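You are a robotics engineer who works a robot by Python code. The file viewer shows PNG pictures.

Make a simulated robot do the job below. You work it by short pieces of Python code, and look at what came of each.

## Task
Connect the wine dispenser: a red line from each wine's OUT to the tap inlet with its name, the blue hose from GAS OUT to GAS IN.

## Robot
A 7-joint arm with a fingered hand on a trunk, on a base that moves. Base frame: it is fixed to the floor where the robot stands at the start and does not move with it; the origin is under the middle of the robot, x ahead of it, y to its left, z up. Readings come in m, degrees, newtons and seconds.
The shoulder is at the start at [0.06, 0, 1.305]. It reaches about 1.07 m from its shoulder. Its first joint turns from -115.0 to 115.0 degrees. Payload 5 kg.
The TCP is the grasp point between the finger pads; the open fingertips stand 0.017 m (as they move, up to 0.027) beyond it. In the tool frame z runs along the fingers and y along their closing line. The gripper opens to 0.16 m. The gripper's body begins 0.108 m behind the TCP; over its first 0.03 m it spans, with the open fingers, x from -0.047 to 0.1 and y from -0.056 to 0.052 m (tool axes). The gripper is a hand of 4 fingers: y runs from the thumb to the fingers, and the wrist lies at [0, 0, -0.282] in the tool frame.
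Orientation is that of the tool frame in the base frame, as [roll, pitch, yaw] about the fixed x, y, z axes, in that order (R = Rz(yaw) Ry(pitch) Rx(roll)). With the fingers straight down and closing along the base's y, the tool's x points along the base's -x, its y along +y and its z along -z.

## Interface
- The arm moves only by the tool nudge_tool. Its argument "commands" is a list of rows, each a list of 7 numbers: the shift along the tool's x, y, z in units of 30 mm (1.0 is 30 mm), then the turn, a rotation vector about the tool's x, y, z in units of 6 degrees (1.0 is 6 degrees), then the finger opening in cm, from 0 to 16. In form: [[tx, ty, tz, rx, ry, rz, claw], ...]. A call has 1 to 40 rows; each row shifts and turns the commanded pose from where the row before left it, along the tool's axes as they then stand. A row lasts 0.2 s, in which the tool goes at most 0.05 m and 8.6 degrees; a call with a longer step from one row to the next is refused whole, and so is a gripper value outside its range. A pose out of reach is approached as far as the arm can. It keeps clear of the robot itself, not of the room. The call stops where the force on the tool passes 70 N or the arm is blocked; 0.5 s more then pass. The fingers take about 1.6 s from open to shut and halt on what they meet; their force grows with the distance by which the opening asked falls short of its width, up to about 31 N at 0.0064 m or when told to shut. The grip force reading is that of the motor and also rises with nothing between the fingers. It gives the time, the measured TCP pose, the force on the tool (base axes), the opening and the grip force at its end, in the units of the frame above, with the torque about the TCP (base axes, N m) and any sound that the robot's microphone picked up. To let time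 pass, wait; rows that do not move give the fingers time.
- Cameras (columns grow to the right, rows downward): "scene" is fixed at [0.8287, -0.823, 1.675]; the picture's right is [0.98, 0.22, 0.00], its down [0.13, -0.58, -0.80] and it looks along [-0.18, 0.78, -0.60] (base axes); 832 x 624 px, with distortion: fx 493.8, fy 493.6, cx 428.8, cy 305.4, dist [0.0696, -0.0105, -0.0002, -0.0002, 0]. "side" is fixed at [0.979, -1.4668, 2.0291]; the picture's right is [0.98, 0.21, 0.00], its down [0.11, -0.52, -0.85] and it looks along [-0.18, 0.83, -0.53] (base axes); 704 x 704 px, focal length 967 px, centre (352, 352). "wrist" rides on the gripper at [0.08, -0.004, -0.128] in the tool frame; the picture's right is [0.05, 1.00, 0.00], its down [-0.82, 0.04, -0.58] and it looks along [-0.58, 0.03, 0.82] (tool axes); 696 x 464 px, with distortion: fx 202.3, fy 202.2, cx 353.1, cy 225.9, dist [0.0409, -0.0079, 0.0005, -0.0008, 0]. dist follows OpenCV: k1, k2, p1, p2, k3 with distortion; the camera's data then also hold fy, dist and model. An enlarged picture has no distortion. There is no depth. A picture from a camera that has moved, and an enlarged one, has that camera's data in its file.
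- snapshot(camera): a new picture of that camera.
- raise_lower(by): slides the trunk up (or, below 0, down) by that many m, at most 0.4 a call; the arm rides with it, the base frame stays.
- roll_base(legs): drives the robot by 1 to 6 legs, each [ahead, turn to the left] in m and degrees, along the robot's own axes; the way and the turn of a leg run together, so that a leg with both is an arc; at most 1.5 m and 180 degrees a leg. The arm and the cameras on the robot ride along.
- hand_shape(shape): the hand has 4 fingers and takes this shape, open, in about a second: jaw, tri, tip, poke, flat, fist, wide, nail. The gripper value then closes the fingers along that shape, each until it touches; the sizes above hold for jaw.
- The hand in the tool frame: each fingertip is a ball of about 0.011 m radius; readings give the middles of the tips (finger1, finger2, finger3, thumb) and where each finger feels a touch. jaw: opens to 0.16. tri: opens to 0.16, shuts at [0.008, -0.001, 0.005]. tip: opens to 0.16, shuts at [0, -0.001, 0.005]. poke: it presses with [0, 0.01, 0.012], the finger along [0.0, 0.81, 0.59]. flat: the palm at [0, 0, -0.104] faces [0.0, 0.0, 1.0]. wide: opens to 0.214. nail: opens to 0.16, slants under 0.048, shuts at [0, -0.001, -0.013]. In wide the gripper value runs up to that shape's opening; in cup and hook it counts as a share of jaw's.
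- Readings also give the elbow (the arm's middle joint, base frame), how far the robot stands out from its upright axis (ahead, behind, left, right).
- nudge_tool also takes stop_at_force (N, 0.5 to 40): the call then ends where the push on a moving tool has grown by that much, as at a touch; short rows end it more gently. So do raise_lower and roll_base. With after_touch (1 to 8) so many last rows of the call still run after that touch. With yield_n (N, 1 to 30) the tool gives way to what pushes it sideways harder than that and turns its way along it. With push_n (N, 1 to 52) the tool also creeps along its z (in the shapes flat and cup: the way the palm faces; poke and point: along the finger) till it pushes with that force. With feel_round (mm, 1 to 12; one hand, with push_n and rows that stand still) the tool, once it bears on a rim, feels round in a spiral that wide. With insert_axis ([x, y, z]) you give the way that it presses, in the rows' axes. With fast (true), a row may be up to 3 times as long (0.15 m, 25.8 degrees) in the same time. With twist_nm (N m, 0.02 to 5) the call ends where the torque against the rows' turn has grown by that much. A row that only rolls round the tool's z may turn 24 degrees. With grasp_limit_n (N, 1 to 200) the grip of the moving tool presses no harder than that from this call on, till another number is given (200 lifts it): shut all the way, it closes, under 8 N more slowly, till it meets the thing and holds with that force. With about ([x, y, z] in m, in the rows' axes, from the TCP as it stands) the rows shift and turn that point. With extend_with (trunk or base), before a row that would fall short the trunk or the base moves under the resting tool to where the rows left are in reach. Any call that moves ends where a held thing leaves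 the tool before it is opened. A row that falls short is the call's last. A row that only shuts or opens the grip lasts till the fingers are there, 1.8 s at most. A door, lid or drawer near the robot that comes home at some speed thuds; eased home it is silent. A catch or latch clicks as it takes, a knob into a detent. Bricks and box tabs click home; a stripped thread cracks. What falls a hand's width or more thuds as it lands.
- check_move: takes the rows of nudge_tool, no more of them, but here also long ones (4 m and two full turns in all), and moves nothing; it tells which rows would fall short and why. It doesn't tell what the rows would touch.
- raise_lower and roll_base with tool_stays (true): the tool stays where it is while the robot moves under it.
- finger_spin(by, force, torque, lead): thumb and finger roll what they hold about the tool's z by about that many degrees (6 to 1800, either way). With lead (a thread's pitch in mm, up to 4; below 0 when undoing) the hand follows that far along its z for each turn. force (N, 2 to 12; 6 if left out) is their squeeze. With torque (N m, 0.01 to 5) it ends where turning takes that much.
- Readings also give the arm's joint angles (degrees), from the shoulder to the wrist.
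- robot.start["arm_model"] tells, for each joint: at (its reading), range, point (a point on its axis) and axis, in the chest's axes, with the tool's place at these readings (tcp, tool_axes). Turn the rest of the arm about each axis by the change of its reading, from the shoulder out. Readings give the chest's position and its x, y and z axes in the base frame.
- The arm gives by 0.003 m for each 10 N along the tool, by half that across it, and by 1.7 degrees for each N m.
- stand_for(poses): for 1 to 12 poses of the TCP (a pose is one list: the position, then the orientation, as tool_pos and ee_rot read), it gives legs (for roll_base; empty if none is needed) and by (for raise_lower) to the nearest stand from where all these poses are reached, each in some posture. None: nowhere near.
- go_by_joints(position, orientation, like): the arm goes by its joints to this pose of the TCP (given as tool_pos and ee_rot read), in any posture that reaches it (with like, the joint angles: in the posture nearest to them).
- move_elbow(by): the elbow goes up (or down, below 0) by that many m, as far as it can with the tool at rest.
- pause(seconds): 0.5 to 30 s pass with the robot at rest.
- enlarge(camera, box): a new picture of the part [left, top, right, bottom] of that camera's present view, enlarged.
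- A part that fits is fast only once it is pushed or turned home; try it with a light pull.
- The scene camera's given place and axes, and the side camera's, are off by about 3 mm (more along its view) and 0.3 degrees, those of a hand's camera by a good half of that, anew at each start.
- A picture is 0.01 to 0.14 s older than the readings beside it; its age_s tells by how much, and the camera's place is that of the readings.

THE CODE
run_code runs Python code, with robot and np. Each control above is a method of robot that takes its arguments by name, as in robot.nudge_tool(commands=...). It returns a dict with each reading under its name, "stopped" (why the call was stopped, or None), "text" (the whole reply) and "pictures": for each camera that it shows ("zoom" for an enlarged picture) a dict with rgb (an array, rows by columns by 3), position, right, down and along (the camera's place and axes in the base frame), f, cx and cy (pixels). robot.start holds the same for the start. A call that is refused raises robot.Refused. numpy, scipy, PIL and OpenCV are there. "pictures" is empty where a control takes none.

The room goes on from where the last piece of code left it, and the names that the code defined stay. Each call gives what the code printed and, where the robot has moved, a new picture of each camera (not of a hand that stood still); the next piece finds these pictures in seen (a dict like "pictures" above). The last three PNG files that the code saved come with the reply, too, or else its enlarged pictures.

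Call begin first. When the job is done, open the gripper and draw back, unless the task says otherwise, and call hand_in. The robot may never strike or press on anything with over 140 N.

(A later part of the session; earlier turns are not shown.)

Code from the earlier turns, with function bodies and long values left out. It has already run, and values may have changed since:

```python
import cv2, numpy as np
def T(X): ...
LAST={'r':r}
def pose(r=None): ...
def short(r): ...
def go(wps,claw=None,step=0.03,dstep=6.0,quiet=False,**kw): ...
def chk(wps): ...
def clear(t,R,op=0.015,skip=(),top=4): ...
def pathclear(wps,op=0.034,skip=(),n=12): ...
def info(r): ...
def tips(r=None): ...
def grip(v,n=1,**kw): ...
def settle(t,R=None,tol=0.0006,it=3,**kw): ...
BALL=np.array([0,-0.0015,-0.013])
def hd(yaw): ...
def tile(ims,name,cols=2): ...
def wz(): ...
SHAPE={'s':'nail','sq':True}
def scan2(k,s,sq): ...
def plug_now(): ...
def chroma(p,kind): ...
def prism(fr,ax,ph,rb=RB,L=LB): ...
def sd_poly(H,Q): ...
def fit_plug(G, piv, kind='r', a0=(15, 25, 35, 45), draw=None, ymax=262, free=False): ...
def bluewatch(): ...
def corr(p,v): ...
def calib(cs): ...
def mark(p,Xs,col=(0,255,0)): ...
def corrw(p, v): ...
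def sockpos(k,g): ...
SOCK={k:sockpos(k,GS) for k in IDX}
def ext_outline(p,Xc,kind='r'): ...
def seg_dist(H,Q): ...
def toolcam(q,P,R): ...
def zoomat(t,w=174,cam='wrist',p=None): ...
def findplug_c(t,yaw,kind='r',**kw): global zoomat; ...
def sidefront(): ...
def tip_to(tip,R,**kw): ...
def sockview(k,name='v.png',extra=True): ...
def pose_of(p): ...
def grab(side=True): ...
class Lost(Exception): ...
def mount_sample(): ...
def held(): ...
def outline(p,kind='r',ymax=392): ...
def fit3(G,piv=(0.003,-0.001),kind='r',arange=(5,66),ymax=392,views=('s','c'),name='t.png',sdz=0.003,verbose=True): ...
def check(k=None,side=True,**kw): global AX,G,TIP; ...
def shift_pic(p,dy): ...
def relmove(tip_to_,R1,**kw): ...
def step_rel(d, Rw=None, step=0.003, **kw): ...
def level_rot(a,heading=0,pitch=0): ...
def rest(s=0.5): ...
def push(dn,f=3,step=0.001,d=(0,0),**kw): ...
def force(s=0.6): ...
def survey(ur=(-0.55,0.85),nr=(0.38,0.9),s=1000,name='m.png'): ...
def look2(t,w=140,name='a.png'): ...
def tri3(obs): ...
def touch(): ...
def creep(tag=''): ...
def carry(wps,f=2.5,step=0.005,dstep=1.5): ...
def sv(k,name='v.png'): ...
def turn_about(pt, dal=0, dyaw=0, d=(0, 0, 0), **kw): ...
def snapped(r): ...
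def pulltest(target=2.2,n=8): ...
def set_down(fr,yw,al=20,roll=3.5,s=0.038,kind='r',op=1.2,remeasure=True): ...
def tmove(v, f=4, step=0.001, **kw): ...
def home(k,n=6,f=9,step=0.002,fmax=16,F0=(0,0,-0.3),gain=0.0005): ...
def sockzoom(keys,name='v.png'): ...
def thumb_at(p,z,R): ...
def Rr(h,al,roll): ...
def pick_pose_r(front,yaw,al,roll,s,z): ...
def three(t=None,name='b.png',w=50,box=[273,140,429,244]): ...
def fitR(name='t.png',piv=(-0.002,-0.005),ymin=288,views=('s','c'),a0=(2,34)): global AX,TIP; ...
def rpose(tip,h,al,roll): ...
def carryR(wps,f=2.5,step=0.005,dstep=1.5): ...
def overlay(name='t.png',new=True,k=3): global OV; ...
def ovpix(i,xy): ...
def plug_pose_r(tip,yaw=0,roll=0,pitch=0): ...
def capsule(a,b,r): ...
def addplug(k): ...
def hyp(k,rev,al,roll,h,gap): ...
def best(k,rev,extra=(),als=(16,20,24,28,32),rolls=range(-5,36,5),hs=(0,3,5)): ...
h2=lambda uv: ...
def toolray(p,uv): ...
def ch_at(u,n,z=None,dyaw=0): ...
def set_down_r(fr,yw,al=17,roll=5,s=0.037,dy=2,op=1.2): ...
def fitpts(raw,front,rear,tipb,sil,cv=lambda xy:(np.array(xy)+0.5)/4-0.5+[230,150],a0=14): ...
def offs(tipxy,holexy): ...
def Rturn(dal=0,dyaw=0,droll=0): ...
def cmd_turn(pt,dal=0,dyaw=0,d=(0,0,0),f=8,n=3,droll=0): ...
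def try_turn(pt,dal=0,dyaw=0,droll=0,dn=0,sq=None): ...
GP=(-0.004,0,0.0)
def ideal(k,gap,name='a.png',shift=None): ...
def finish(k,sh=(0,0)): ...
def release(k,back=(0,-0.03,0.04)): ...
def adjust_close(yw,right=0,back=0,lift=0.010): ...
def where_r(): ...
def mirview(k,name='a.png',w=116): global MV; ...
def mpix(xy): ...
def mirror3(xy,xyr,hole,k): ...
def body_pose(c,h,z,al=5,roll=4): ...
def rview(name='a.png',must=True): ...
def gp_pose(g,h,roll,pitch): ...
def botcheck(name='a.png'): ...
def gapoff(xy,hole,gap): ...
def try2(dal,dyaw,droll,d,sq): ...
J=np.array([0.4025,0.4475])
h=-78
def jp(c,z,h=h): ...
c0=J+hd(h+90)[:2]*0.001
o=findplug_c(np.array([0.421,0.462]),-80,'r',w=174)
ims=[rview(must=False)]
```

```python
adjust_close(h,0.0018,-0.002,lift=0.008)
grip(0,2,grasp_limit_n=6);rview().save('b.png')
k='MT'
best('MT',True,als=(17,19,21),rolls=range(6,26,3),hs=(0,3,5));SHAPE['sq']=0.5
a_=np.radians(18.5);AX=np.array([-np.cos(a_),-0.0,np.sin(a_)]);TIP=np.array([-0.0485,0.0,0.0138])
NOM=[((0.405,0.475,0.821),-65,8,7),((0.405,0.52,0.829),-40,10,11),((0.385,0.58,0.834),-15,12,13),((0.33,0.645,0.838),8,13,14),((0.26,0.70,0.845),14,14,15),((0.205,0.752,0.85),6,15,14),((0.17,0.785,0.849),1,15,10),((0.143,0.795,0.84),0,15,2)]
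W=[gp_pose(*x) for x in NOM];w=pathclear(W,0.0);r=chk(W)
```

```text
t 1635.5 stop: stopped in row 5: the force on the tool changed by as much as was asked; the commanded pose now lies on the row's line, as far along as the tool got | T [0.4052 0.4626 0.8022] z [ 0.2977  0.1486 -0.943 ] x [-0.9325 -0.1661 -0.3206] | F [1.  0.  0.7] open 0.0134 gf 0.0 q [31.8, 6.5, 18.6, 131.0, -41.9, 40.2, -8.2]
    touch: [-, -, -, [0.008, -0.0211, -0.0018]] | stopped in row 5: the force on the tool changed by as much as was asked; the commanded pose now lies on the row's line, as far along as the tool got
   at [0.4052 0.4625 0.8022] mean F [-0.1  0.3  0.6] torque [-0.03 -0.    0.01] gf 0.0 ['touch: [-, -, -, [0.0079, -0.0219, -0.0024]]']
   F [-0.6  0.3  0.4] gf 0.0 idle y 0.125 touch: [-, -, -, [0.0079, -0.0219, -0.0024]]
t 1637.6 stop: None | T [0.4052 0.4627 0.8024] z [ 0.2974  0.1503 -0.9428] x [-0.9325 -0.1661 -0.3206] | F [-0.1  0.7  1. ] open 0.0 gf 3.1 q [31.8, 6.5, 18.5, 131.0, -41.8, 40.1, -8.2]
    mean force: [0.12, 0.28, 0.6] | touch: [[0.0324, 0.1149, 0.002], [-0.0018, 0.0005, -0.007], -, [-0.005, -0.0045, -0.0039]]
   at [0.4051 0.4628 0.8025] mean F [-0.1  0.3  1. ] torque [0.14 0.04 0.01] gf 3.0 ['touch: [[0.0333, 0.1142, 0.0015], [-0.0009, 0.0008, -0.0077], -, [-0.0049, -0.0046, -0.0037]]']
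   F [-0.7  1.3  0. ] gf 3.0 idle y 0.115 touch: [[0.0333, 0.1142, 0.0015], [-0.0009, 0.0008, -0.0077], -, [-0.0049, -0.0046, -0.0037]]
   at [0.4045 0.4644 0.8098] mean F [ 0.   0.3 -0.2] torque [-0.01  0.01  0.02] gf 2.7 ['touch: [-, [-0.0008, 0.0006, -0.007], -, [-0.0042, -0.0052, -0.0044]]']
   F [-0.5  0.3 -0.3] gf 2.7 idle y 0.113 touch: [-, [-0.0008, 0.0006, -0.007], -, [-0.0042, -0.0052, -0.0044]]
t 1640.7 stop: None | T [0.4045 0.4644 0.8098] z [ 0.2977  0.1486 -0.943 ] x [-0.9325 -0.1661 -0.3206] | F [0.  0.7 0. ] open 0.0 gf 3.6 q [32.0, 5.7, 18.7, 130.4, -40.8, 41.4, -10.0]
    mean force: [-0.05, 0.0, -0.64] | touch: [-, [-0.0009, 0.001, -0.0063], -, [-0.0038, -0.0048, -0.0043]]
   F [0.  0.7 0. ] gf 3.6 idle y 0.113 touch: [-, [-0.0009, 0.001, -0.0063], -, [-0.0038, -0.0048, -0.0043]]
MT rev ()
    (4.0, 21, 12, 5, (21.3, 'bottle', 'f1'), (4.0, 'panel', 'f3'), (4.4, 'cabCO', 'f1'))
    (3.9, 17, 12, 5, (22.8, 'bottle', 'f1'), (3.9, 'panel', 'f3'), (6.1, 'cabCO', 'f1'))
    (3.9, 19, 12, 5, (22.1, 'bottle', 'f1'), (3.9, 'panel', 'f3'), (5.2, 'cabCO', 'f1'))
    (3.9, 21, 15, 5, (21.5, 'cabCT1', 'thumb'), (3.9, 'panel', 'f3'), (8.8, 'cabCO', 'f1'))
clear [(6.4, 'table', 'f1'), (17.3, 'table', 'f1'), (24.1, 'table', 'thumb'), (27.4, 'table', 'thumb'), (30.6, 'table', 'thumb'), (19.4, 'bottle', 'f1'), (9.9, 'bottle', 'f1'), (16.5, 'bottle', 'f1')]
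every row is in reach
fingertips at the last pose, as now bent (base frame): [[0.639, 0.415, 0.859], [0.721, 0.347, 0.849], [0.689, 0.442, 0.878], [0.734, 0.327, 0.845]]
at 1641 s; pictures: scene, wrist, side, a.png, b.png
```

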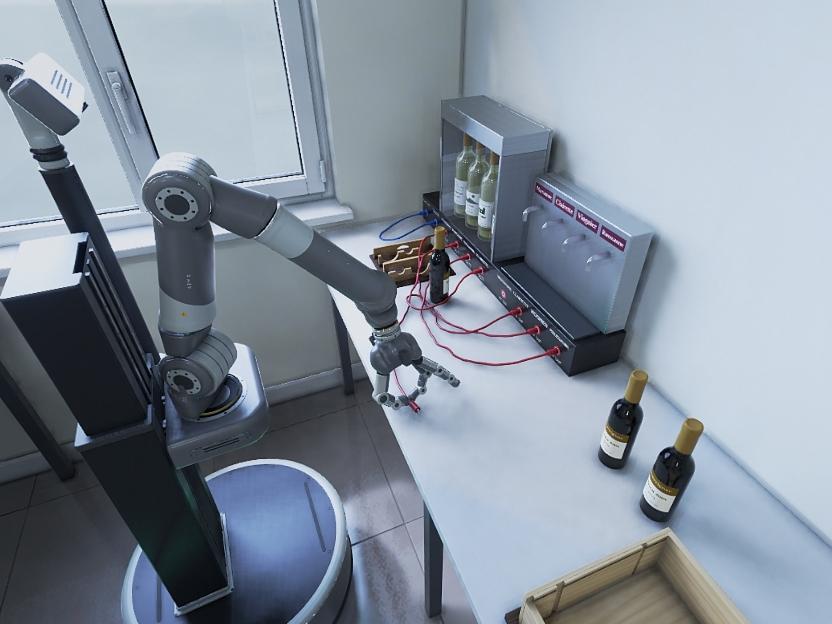

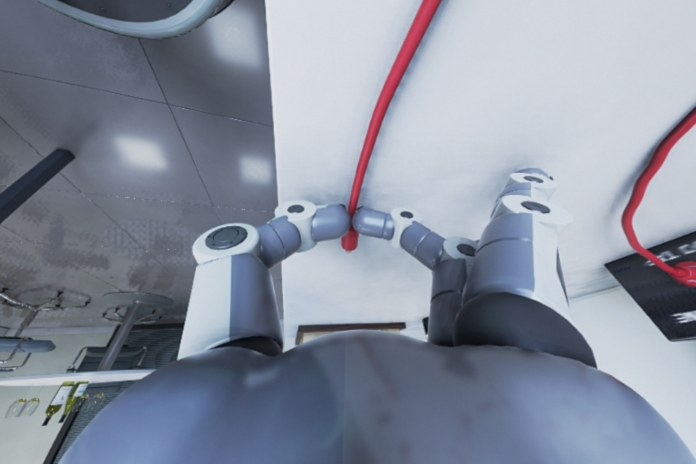

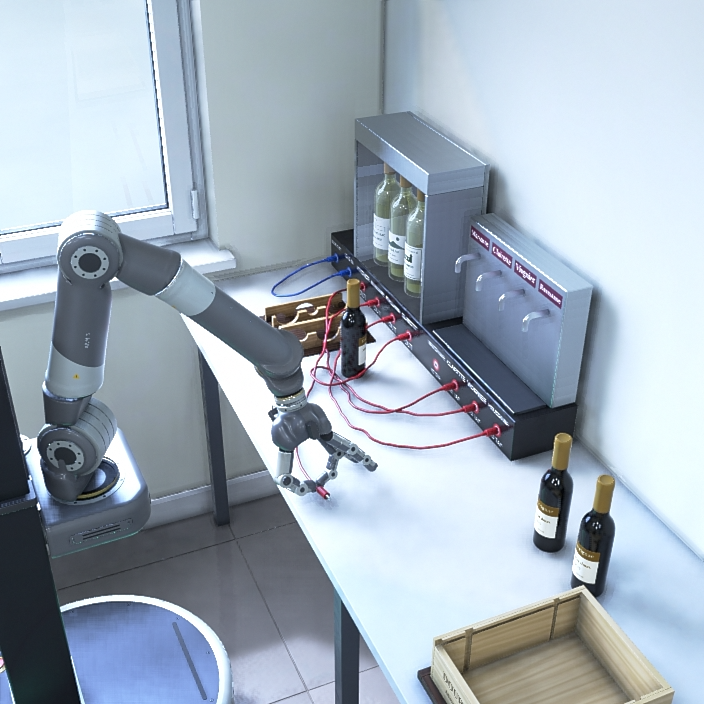

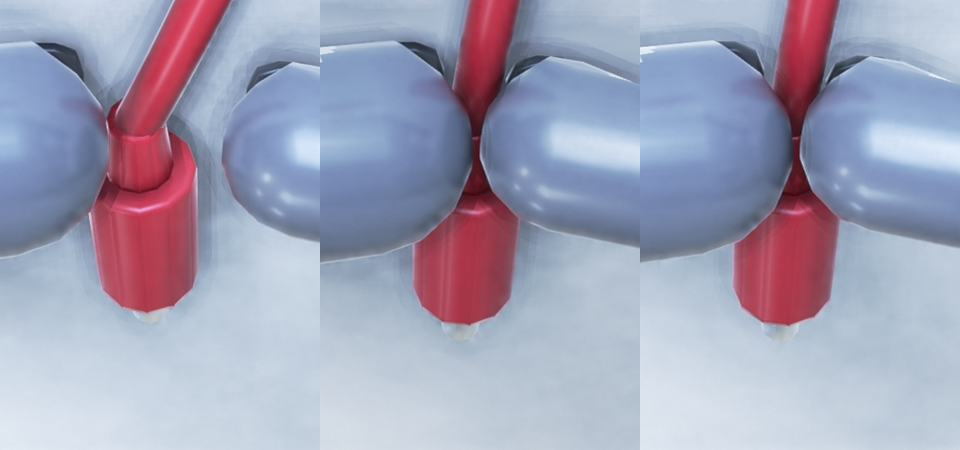

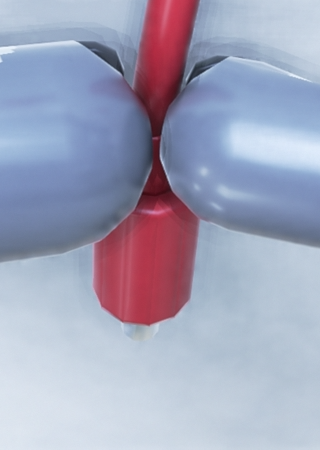

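```python
NOM=[((0.40,0.475,0.821),-68,8,7),((0.39,0.52,0.829),-47,10,11),((0.365,0.58,0.834),-25,12,13),((0.32,0.645,0.838),-3,13,14),((0.26,0.70,0.845),8,14,15),((0.208,0.755,0.85),3,15,14),((0.172,0.787,0.849),0,15,10),((0.143,0.795,0.84),0,15,2)]
W=[gp_pose(*x) for x in NOM];w=pathclear(W,0.0);r=chk(W)
if min(w)[0]>5 and 'every row' in r['text']:
    ims=carryR(W[:5],f=2.5,step=0.004,dstep=1.5)
    tile(ims,'b.png',5);short(LAST['r']);info(LAST['r']);survey(ur=(-0.35,0.5),s=1500)
```

```text
clear [(6.4, 'table', 'f1'), (17.3, 'table', 'f1'), (24.1, 'table', 'thumb'), (27.4, 'table', 'thumb'), (30.6, 'table', 'thumb'), (22.0, 'bottle', 'f1'), (14.9, 'bottle', 'f1'), (17.0, 'cabCT1', 'thumb')]
every row is in reach
fingertips at the last pose, as now bent (base frame): [[0.638, 0.415, 0.859], [0.72, 0.347, 0.849], [0.689, 0.442, 0.878], [0.734, 0.327, 0.845]]
[0.399 0.473 0.819]   F [-0.1 -0.3 -0.5] gf 3.0 idle y 0.113 touch: [-, [-0.0012, 0.0011, -0.0075], -, [-0.0058, -0.0049, -0.0043]]
[0.391 0.521 0.825]   F [ 0.3  0.5 -0.4] gf 2.9 idle y 0.113 touch: [-, [-0.0012, 0.0019, -0.0072], -, [-0.0037, -0.0053, -0.004]]
[0.365 0.58  0.832]   F [ 0.3 -0.7 -0.2] gf 2.8 idle y 0.113 touch: [-, [-0.0018, 0.002, -0.0063], -, [-0.0035, -0.0051, -0.0043]]
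[0.319 0.644 0.837]   F [-0.3  0.7  0.3] gf 2.9 idle y 0.113 touch: [-, [-0.0019, 0.0022, -0.0064], -, [-0.0036, -0.0052, -0.0041]]
[0.263 0.701 0.842]   F [-0.7 -0.8 -0.6] gf 2.4 idle y 0.113 touch: [-, [-0.0021, 0.0016, -0.0061], -, [-0.0036, -0.0053, -0.0051]]
t 1659.5 stop: None | T [0.2626 0.7012 0.8418] z [-0.299   0.5126 -0.8049] x [ 0.0351 -0.837  -0.5461] | F [-0.7 -0.8 -0.6] open 0.0 gf 2.4 q [56.1, 34.1, 54.8, 106.7, -16.9, 26.8, -107.4]
    touch: [-, [-0.0021, 0.0016, -0.0061], -, [-0.0036, -0.0053, -0.0051]]
   elbow [0.4096 0.2168 1.2564] chest [ 0.2442 -0.0087  0.9495] head [0.1352, -0.2053, 37.4]
at 1660 s; pictures: scene, wrist, side, b.png, m.png
```

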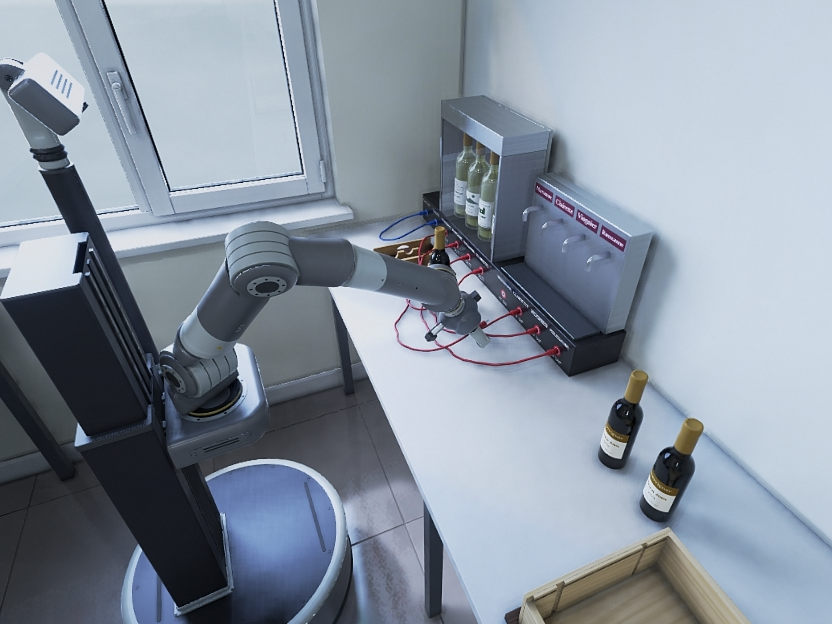

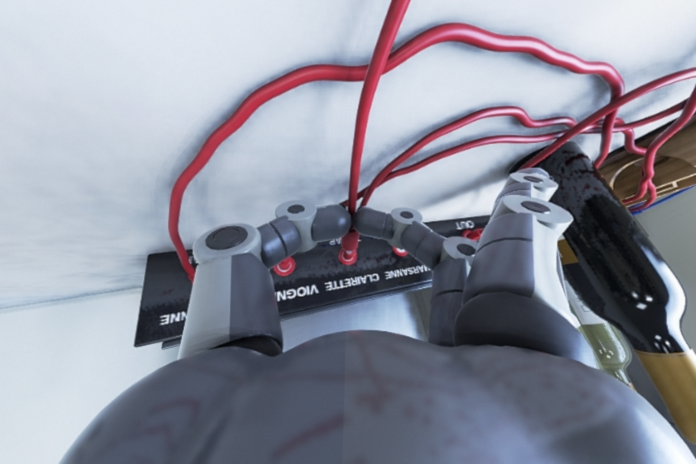

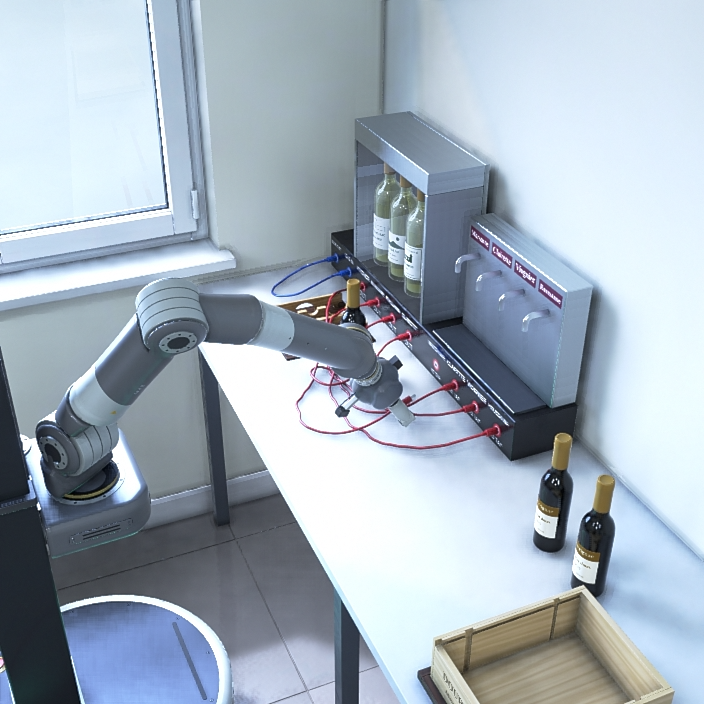

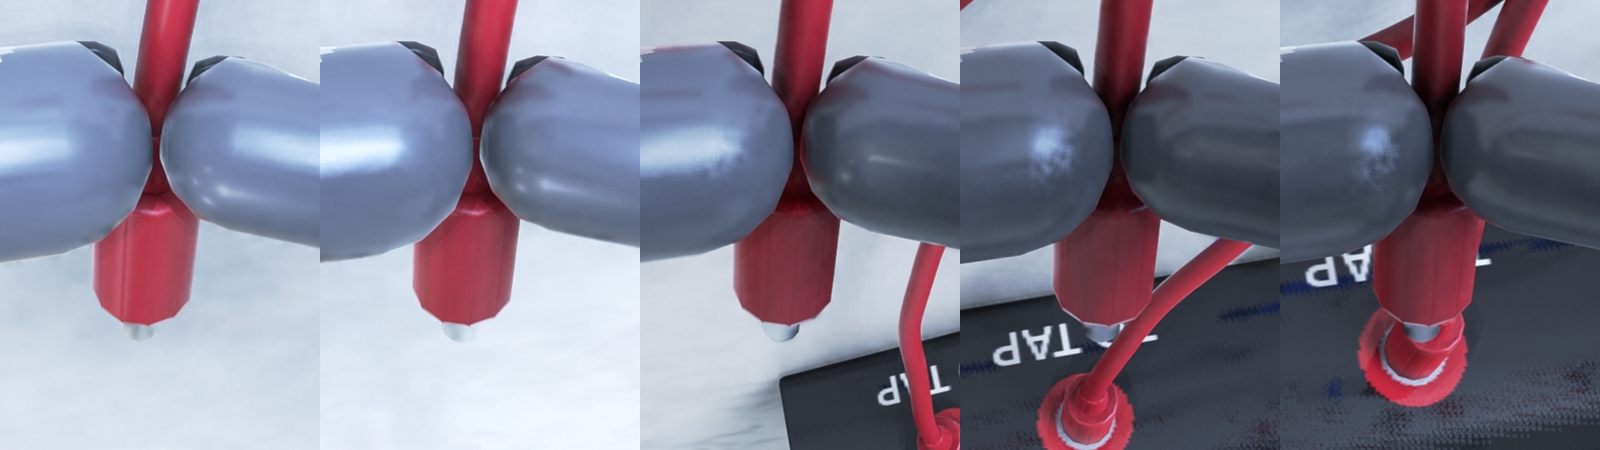

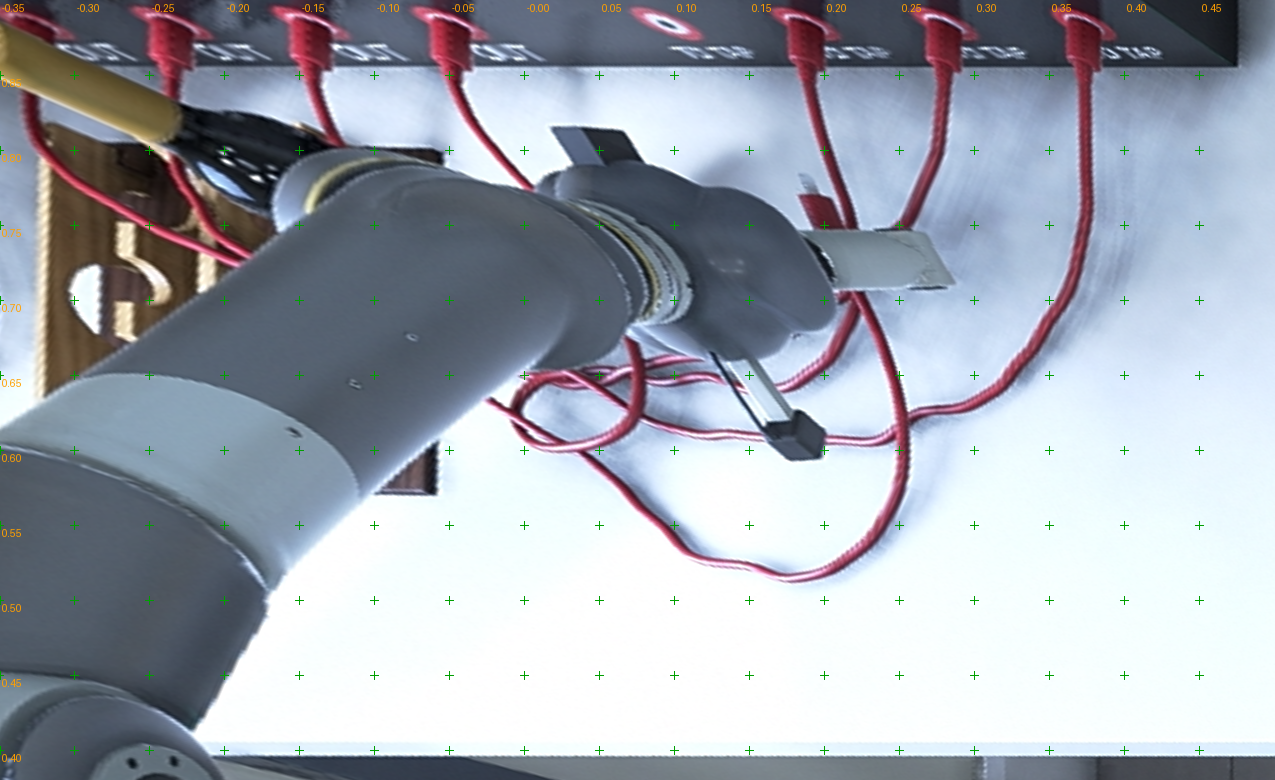

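```python
a_=np.radians(16.5);AX=np.array([-np.cos(a_),-0.015,np.sin(a_)]);AX/=np.linalg.norm(AX);TIP=np.array([-0.0485,-0.0012,0.0118])
W=[gp_pose(*x) for x in NOM[5:7]]+[plug_pose_r(SOCK[k]+[0.002,-0.013,0.005],0.5,15,3),plug_pose_r(SOCK[k]+[0,-0.008,0],0.5,15,0)]
w=pathclear(W,0.0);r=chk(W)
if min(w)[0]>8 and 'every row' in r['text']:
    ims=carryR(W,f=2.2,step=0.003,dstep=1.2);tile(ims,'b.png',4)
    rest();settle(*W[-1],step=0.001,stop_at_force=2,tol=0.001,it=2);force();print(plug_now()[0]-SOCK[k]);overlay();mirview(k)
```

```text
clear [(21.9, 'bottle', 'f1'), (14.1, 'bottle', 'f1'), (17.1, 'cabCT1', 'thumb'), (20.1, 'bottle', 'f1')]
every row is in reach
fingertips at the last pose, as now bent (base frame): [[0.642, 0.421, 0.861], [0.726, 0.355, 0.848], [0.693, 0.45, 0.875], [0.74, 0.335, 0.844]]
[0.204 0.757 0.849]   F [-0.3  0.1  0.3] gf 3.1 idle y 0.113 touch: [-, [-0.0022, 0.002, -0.0051], -, [-0.0036, -0.005, -0.0049]]
[0.172 0.789 0.845]   F [ 1.1 -0.7 -0.8] gf 3.1 idle y 0.113 touch: [-, [-0.0028, 0.0021, -0.0051], -, [-0.0024, -0.0049, -0.0048]]
[0.142 0.795 0.839]   F [ 0.1 -0.1  0.3] gf 2.8 idle y 0.113 touch: [-, [-0.0031, 0.002, -0.0054], -, [-0.0035, -0.005, -0.0047]]
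[0.141 0.797 0.834]   F [-0.3  1.3  0.6] gf 2.2 idle y 0.113 touch: [-, [-0.0036, 0.0022, -0.0053], -, [-0.0032, -0.0053, -0.0052]]
t 1675.3 stop: None | T [0.1411 0.8001 0.8343] z [-0.2591  0.2766 -0.9254] x [-0.047  -0.9606 -0.274 ] | F [0.2 1.3 0.4] open 0.0 gf 3.0 q [19.0, 47.0, 34.6, 69.4, -30.0, 60.3, -94.4]
    touch: [-, [-0.0032, 0.0027, -0.0054], -, [-0.003, -0.0056, -0.0049]]
   at [0.1409 0.8001 0.8344] mean F [0.1 0.1 0. ] torque [ 0.01  0.   -0.01] gf 2.5 ['touch: [-, [-0.0033, 0.0023, -0.0049], -, [-0.0028, -0.0052, -0.0064]]']
[-0.0003 -0.0082 -0.0008]
at 1676 s; pictures: scene, wrist, side, b.png, t.png, a.png
```

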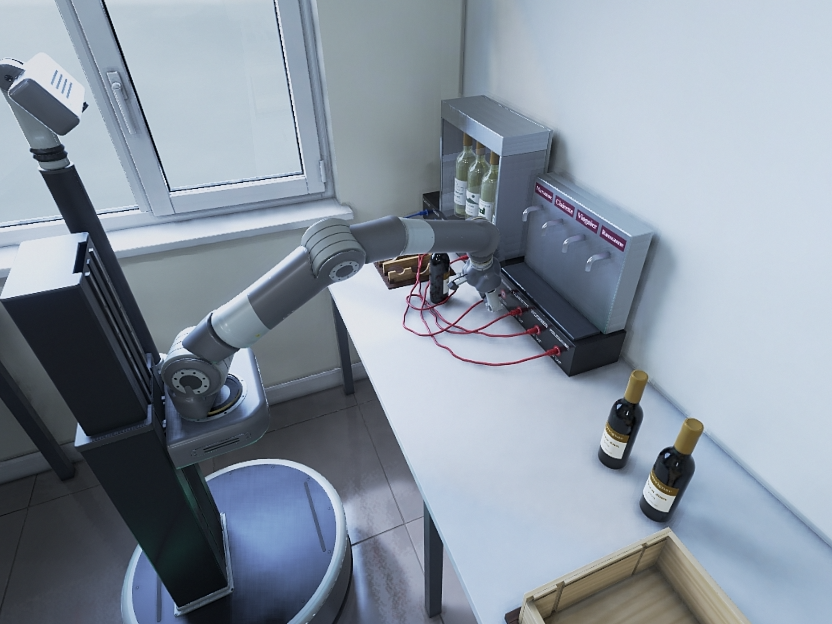

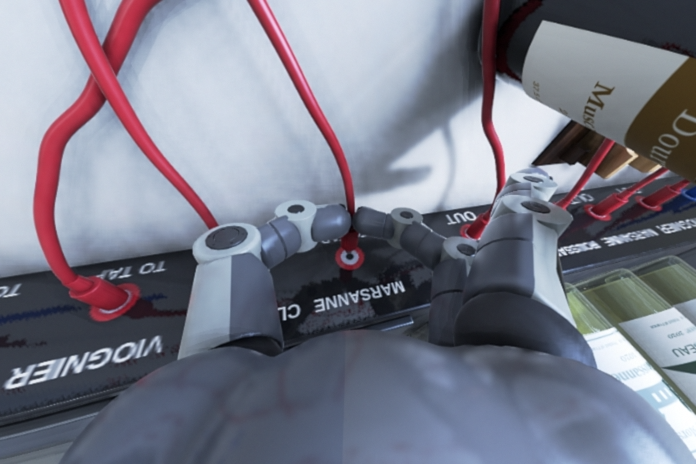

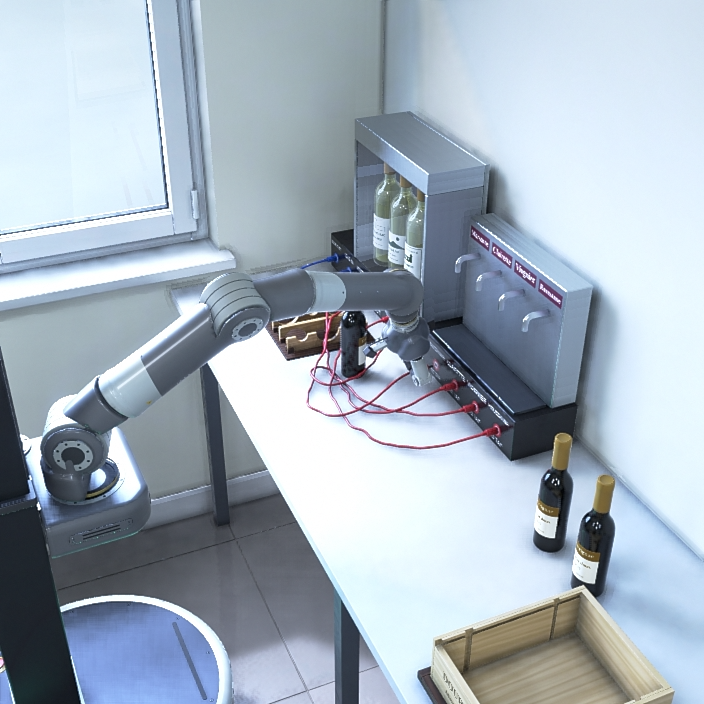

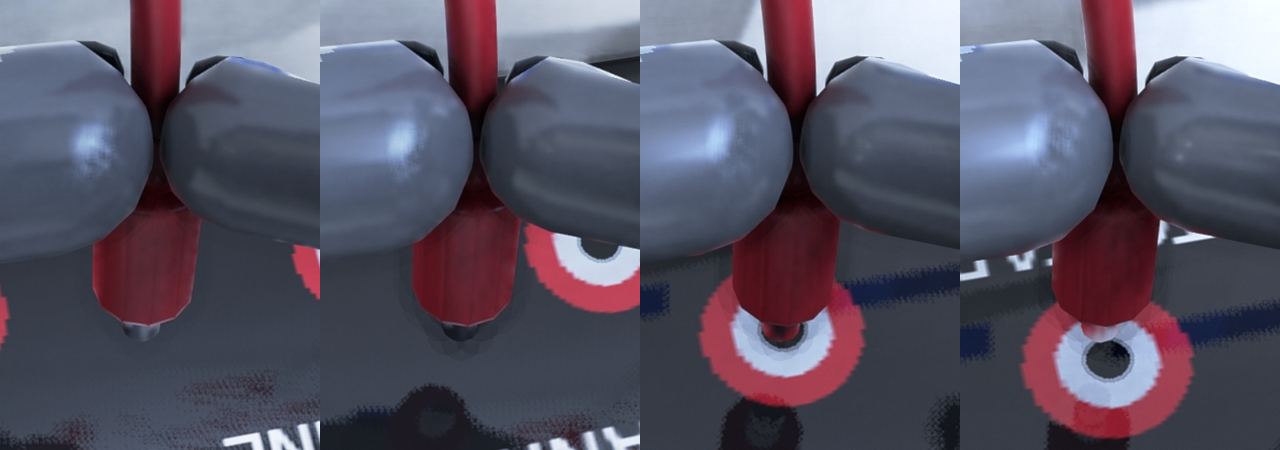

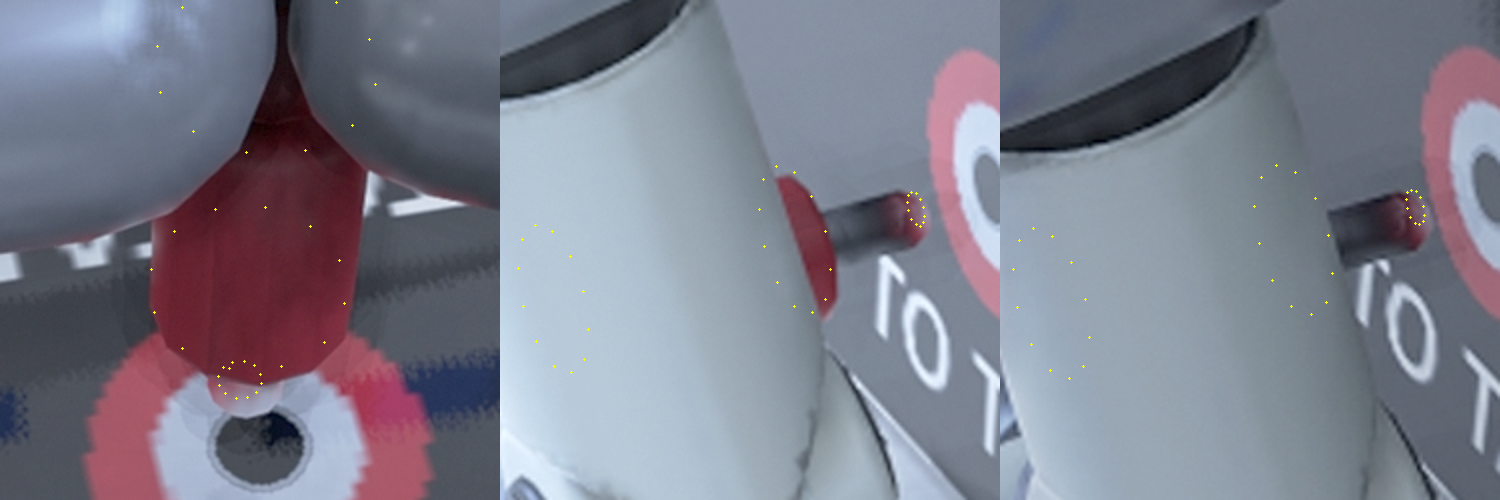

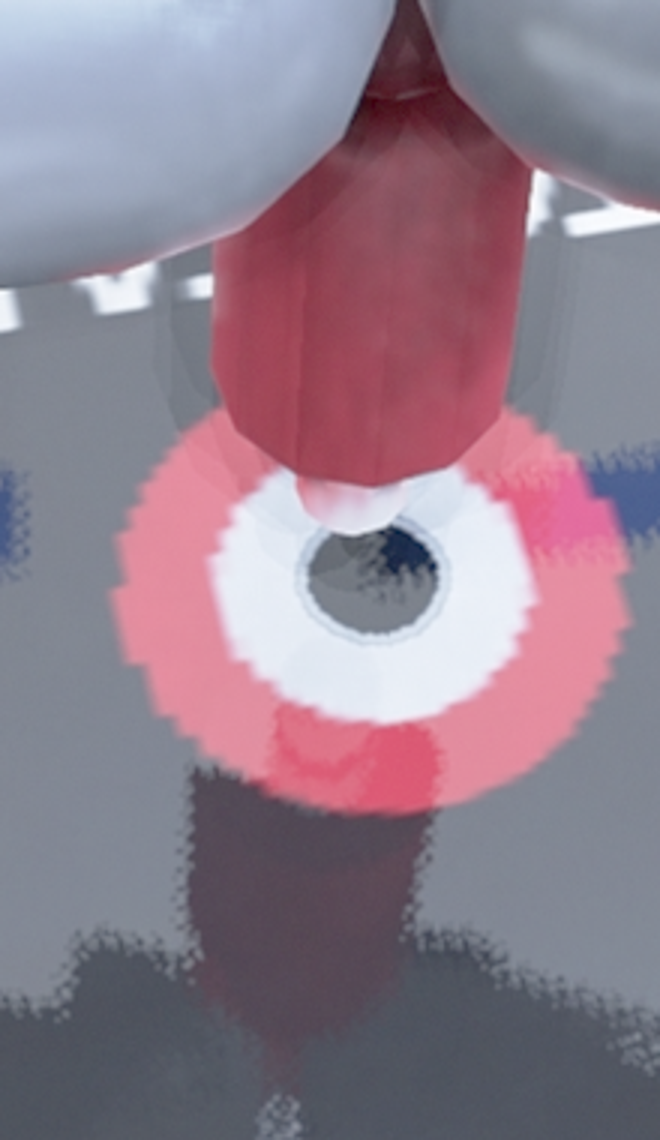

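```python
d=offs([(245,397),(924,216),(1423,217)],[(260,447),(993,190),(1489,188)])
print(gapoff((352,505),(374,576),d[1])*1e3)
if abs(d[0])<0.005 and abs(d[2])<0.005:
    tmove([d[0],d[1]-0.003,d[2]],2);force();print(plug_now()[0]-SOCK[k]);overlay()
```

```text
tip [0.1416 0.8508 0.836 ] hole [0.1399 0.8591 0.836 ] d mm [-1.7  8.3 -0.1] [[0.3, 0.2], [0.5, 0.4], [-0.6, -0.2]]
[ 1.7765 -8.3136  0.1777]
   at [0.1395 0.8062 0.835 ] mean F [ 0.2  0.2 -0.3] torque [ 0.03 -0.02  0.01] gf 2.8 ['touch: [-, [-0.0026, 0.0031, -0.0047], -, [-0.0009, -0.0047, -0.0061]]']
[-0.0017 -0.002  -0.0002]
at 1678 s; pictures: scene, wrist, side, t.png
```

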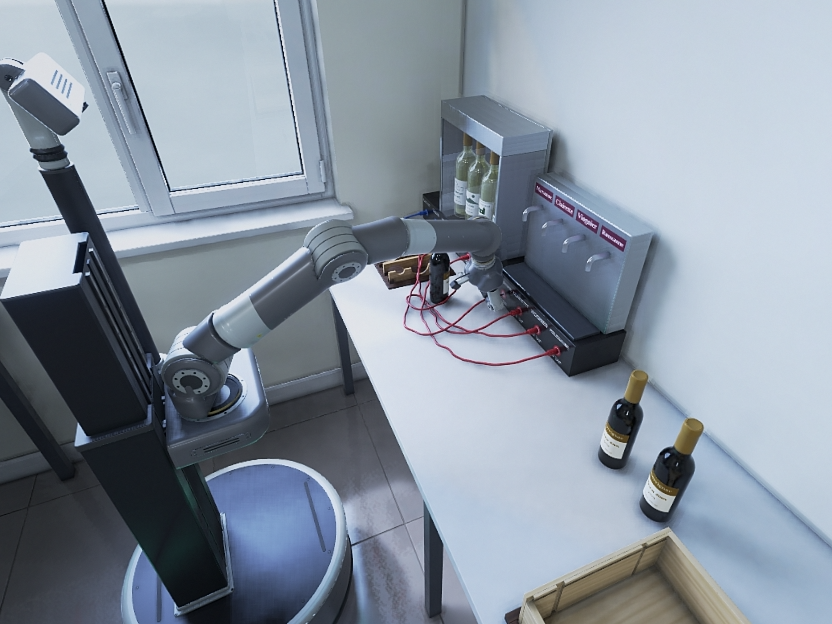

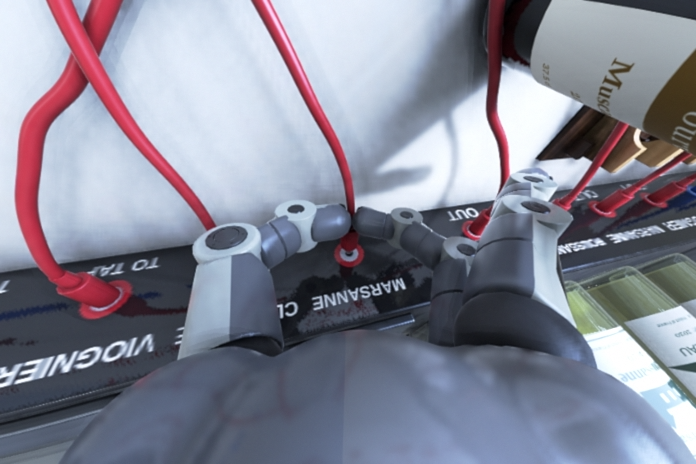

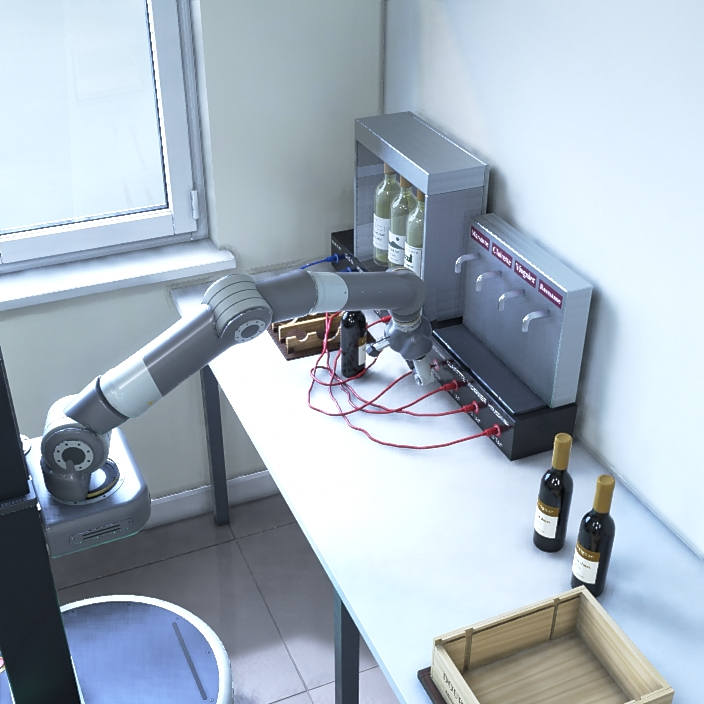

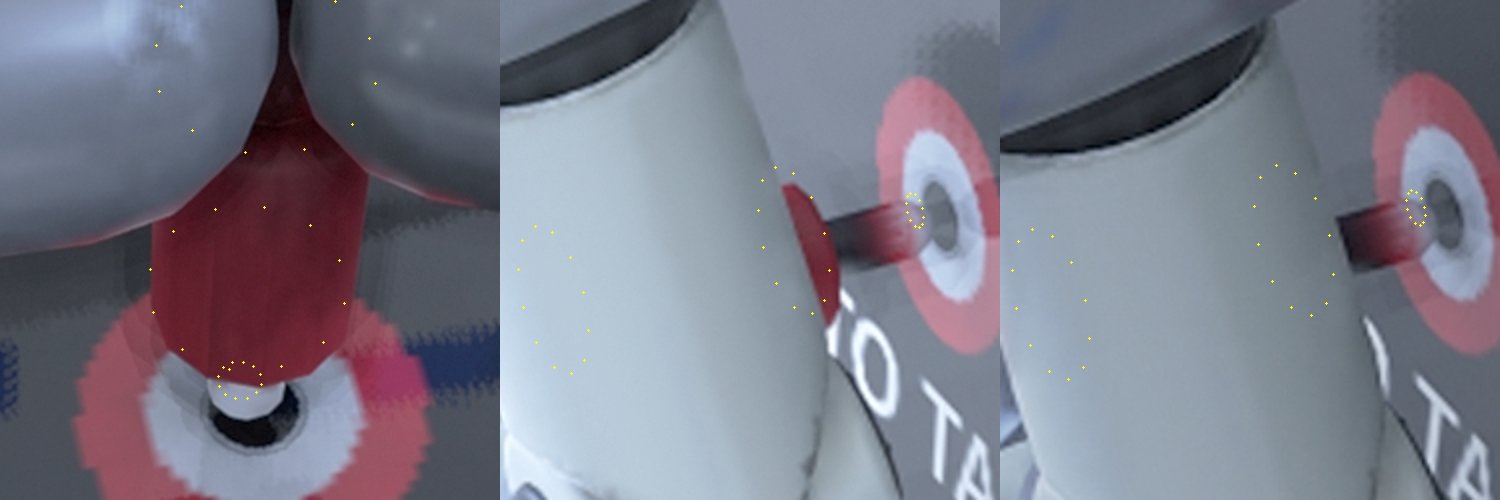

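```python
d=offs([(246,399),(927,224),(1431,226)],[(254,411),(941,216),(1445,214)])
if abs(d[0])<0.0018 and abs(d[2])<0.0018:
    tmove([d[0],0.0003,d[2]],2.5);rest()
    push(0.007,2.5,step=0.0008);force();print(plug_now()[0]-SOCK[k]);sv(k);ideal(k,0.009)
    for dal in (0,2,4):
        for dy in (3,5): print(dal,dy,try_turn(GP,dal,dy,0,dn=0.0095,sq=True)[:3])
```

```text
tip [0.1402 0.8576 0.8358] hole [0.1395 0.8595 0.8359] d mm [-0.8  1.9  0.1] [[-0.2, -0.1], [0.0, 0.5], [0.0, -0.8]]
t 1682.3 stop: stopped in row 9: the force on the tool changed by as much as was asked; the commanded pose now lies on the row's line, as far along as the tool got | T [0.1395 0.8114 0.8349] z [-0.2591  0.2766 -0.9254] x [-0.047  -0.9606 -0.274 ] | F [ 0.2 -1.9 -1.4] open 0.0 gf 4.2 q [17.6, 48.9, 34.1, 65.7, -30.9, 62.2, -95.2]
    touch: [-, [-0.0027, 0.0025, -0.0042], -, [-0.0031, -0.0052, -0.0056]] | stopped in row 9: the force on the tool changed by as much as was asked; the commanded pose now lies on the row's line, as far along as the tool got
   at [0.1395 0.8114 0.8349] mean F [ 0.1 -1.3  0.2] torque [ 0.    0.02 -0.01] gf 3.0 ['touch: [-, [-0.0025, 0.0014, -0.0036], -, [-0.0036, -0.0044, -0.0044]]']
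[-0.0017  0.0031 -0.0003]
ring (np.float64(19.055287798964773), 16, 7, 0.0135)
0 3 [(2.5, 'panel', 'f3'), (12.5, 'cabCO', 'f1'), (12.7, 'cab', 'f3')]
0 5 [(5.7, 'panel', 'f3'), (12.9, 'cabCO', 'f1'), (14.5, 'cab', 'f3')]
2 3 [(3.4, 'panel', 'f3'), (11.5, 'cabCO', 'f1'), (13.3, 'cab', 'f3')]
2 5 [(6.7, 'panel', 'f3'), (11.8, 'cabCO', 'f1'), (15.2, 'cab', 'f3')]
4 3 [(4.5, 'panel', 'f3'), (10.5, 'cabCO', 'f1'), (14.0, 'cab', 'f3')]
4 5 [(7.7, 'panel', 'f3'), (10.7, 'cabCO', 'f1'), (16.0, 'cab', 'f3')]
at 1683 s; pictures: scene, wrist, side, v.png, a.png
```

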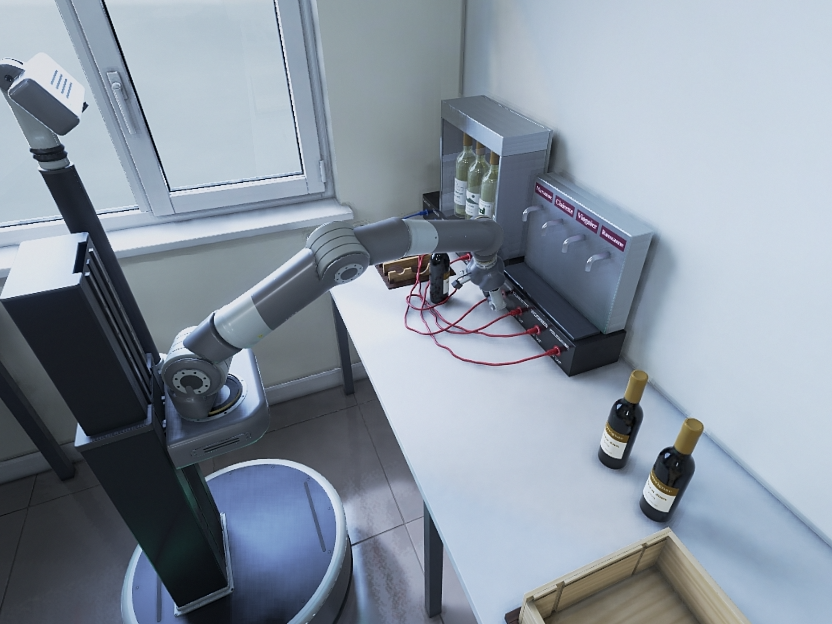

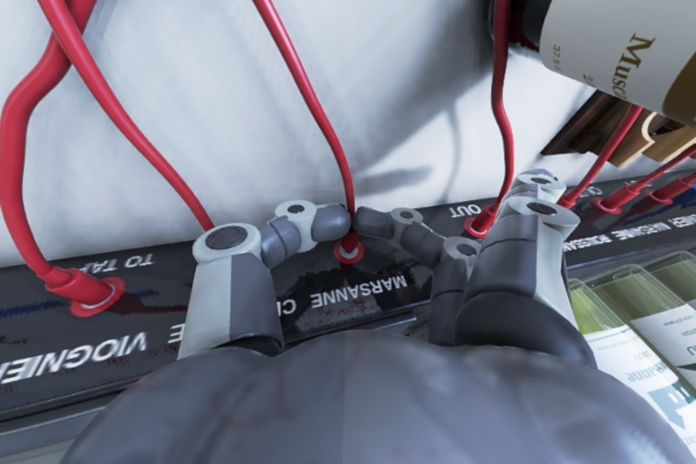

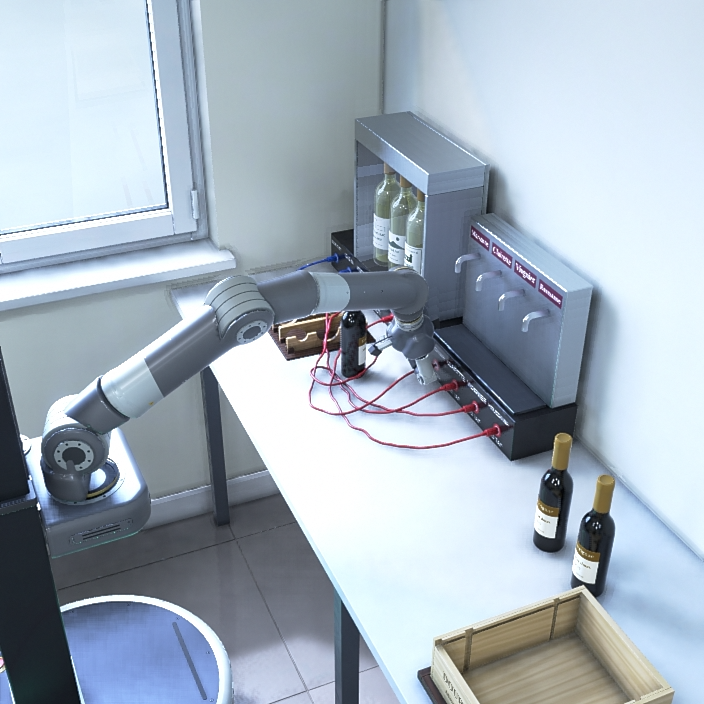

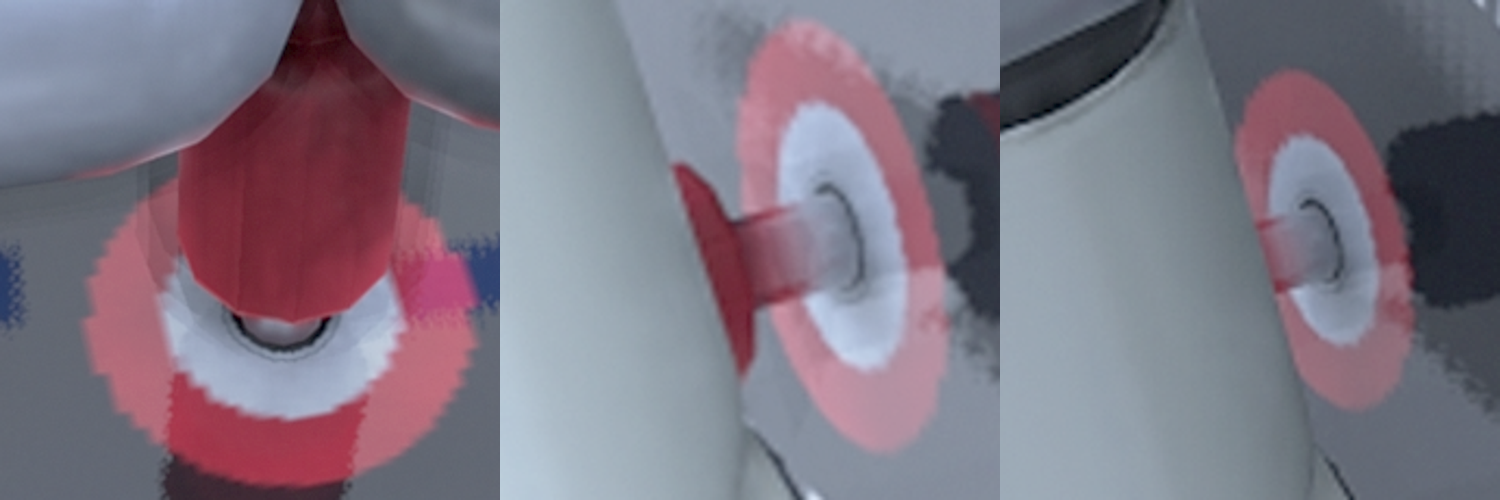

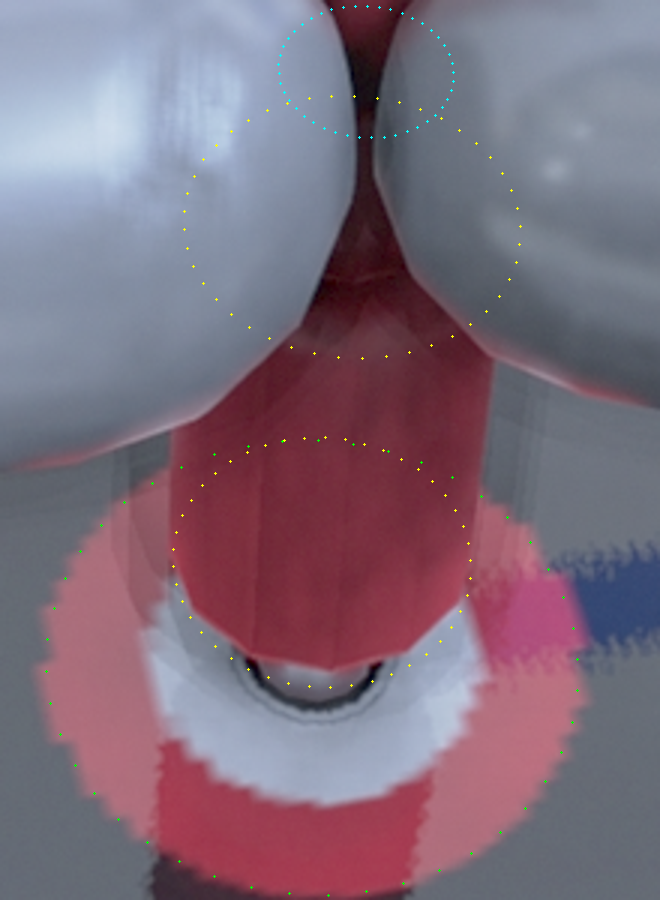

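```python
cmd_turn(GP,2,4,d=(-0.0003,0.0008,0.0003),f=5,n=4);force()
grip(0,2,grasp_limit_n=8);SHAPE['sq']=True;force()
s=home(k,2,gain=0);ideal(k,0.007);print(clear(T(pose()[0]),pose()[1],0.0))
```

```text
at [0.1396 0.8117 0.8347] mean F [ 0.8 -1.9 -0.5] torque [ 0.03  0.   -0.04] gf 6.1 ['touch: [-, [-0.0027, 0.0015, -0.0045], -, [-0.0068, -0.0068, -0.0027]]']
t 1685.8 stop: None | T [0.1396 0.8117 0.8347] z [-0.278   0.2901 -0.9157] x [ 0.0133 -0.952  -0.3057] | F [ 0.6 -2.4 -1.1] open 0.0 gf 8.2 q [19.3, 48.8, 35.7, 67.0, -30.4, 60.2, -98.8]
    mean force: [-1.09, -2.09, -0.45] | touch: [-, [-0.004, 0.0029, -0.0038], -, [-0.0072, -0.0069, -0.002]]
   at [0.1396 0.8117 0.8347] mean F [ 1.  -2.5 -0.6] torque [-0.02 -0.04 -0.05] gf 8.5 ['touch: [-, [-0.0041, 0.0027, -0.0047], -, [-0.0078, -0.0055, -0.002]]']
   step [ 0.  2. -0.]   at [0.1394 0.814  0.835 ] mean F [ 0.7 -3.2 -0.7] torque [-0.02 -0.01 -0.01] gf 7.8 ['touch: [-, [-0.0038, 0.0015, -0.0025], -, [-0.007, -0.006, -0.0024]]']
   step [ 0.  2. -0.]   at [0.1392 0.8144 0.8353] mean F [ 0.7 -3.5 -0.6] torque [-0.03  0.02 -0.01] gf 8.0 ['touch: [-, [-0.005, 0.0019, -0.0034], -, [-0.0075, -0.0058, -0.0015]]']
ring (np.float64(18.71386556619537), 11, -1, 0.0135)
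[(10.9, 'panel', 'f3'), (11.3, 'cabCO', 'f1'), (18.6, 'cab', 'f3'), (20.7, 'plugCT', 'thumb')]
at 1690 s; pictures: scene, wrist, side, a.png
```

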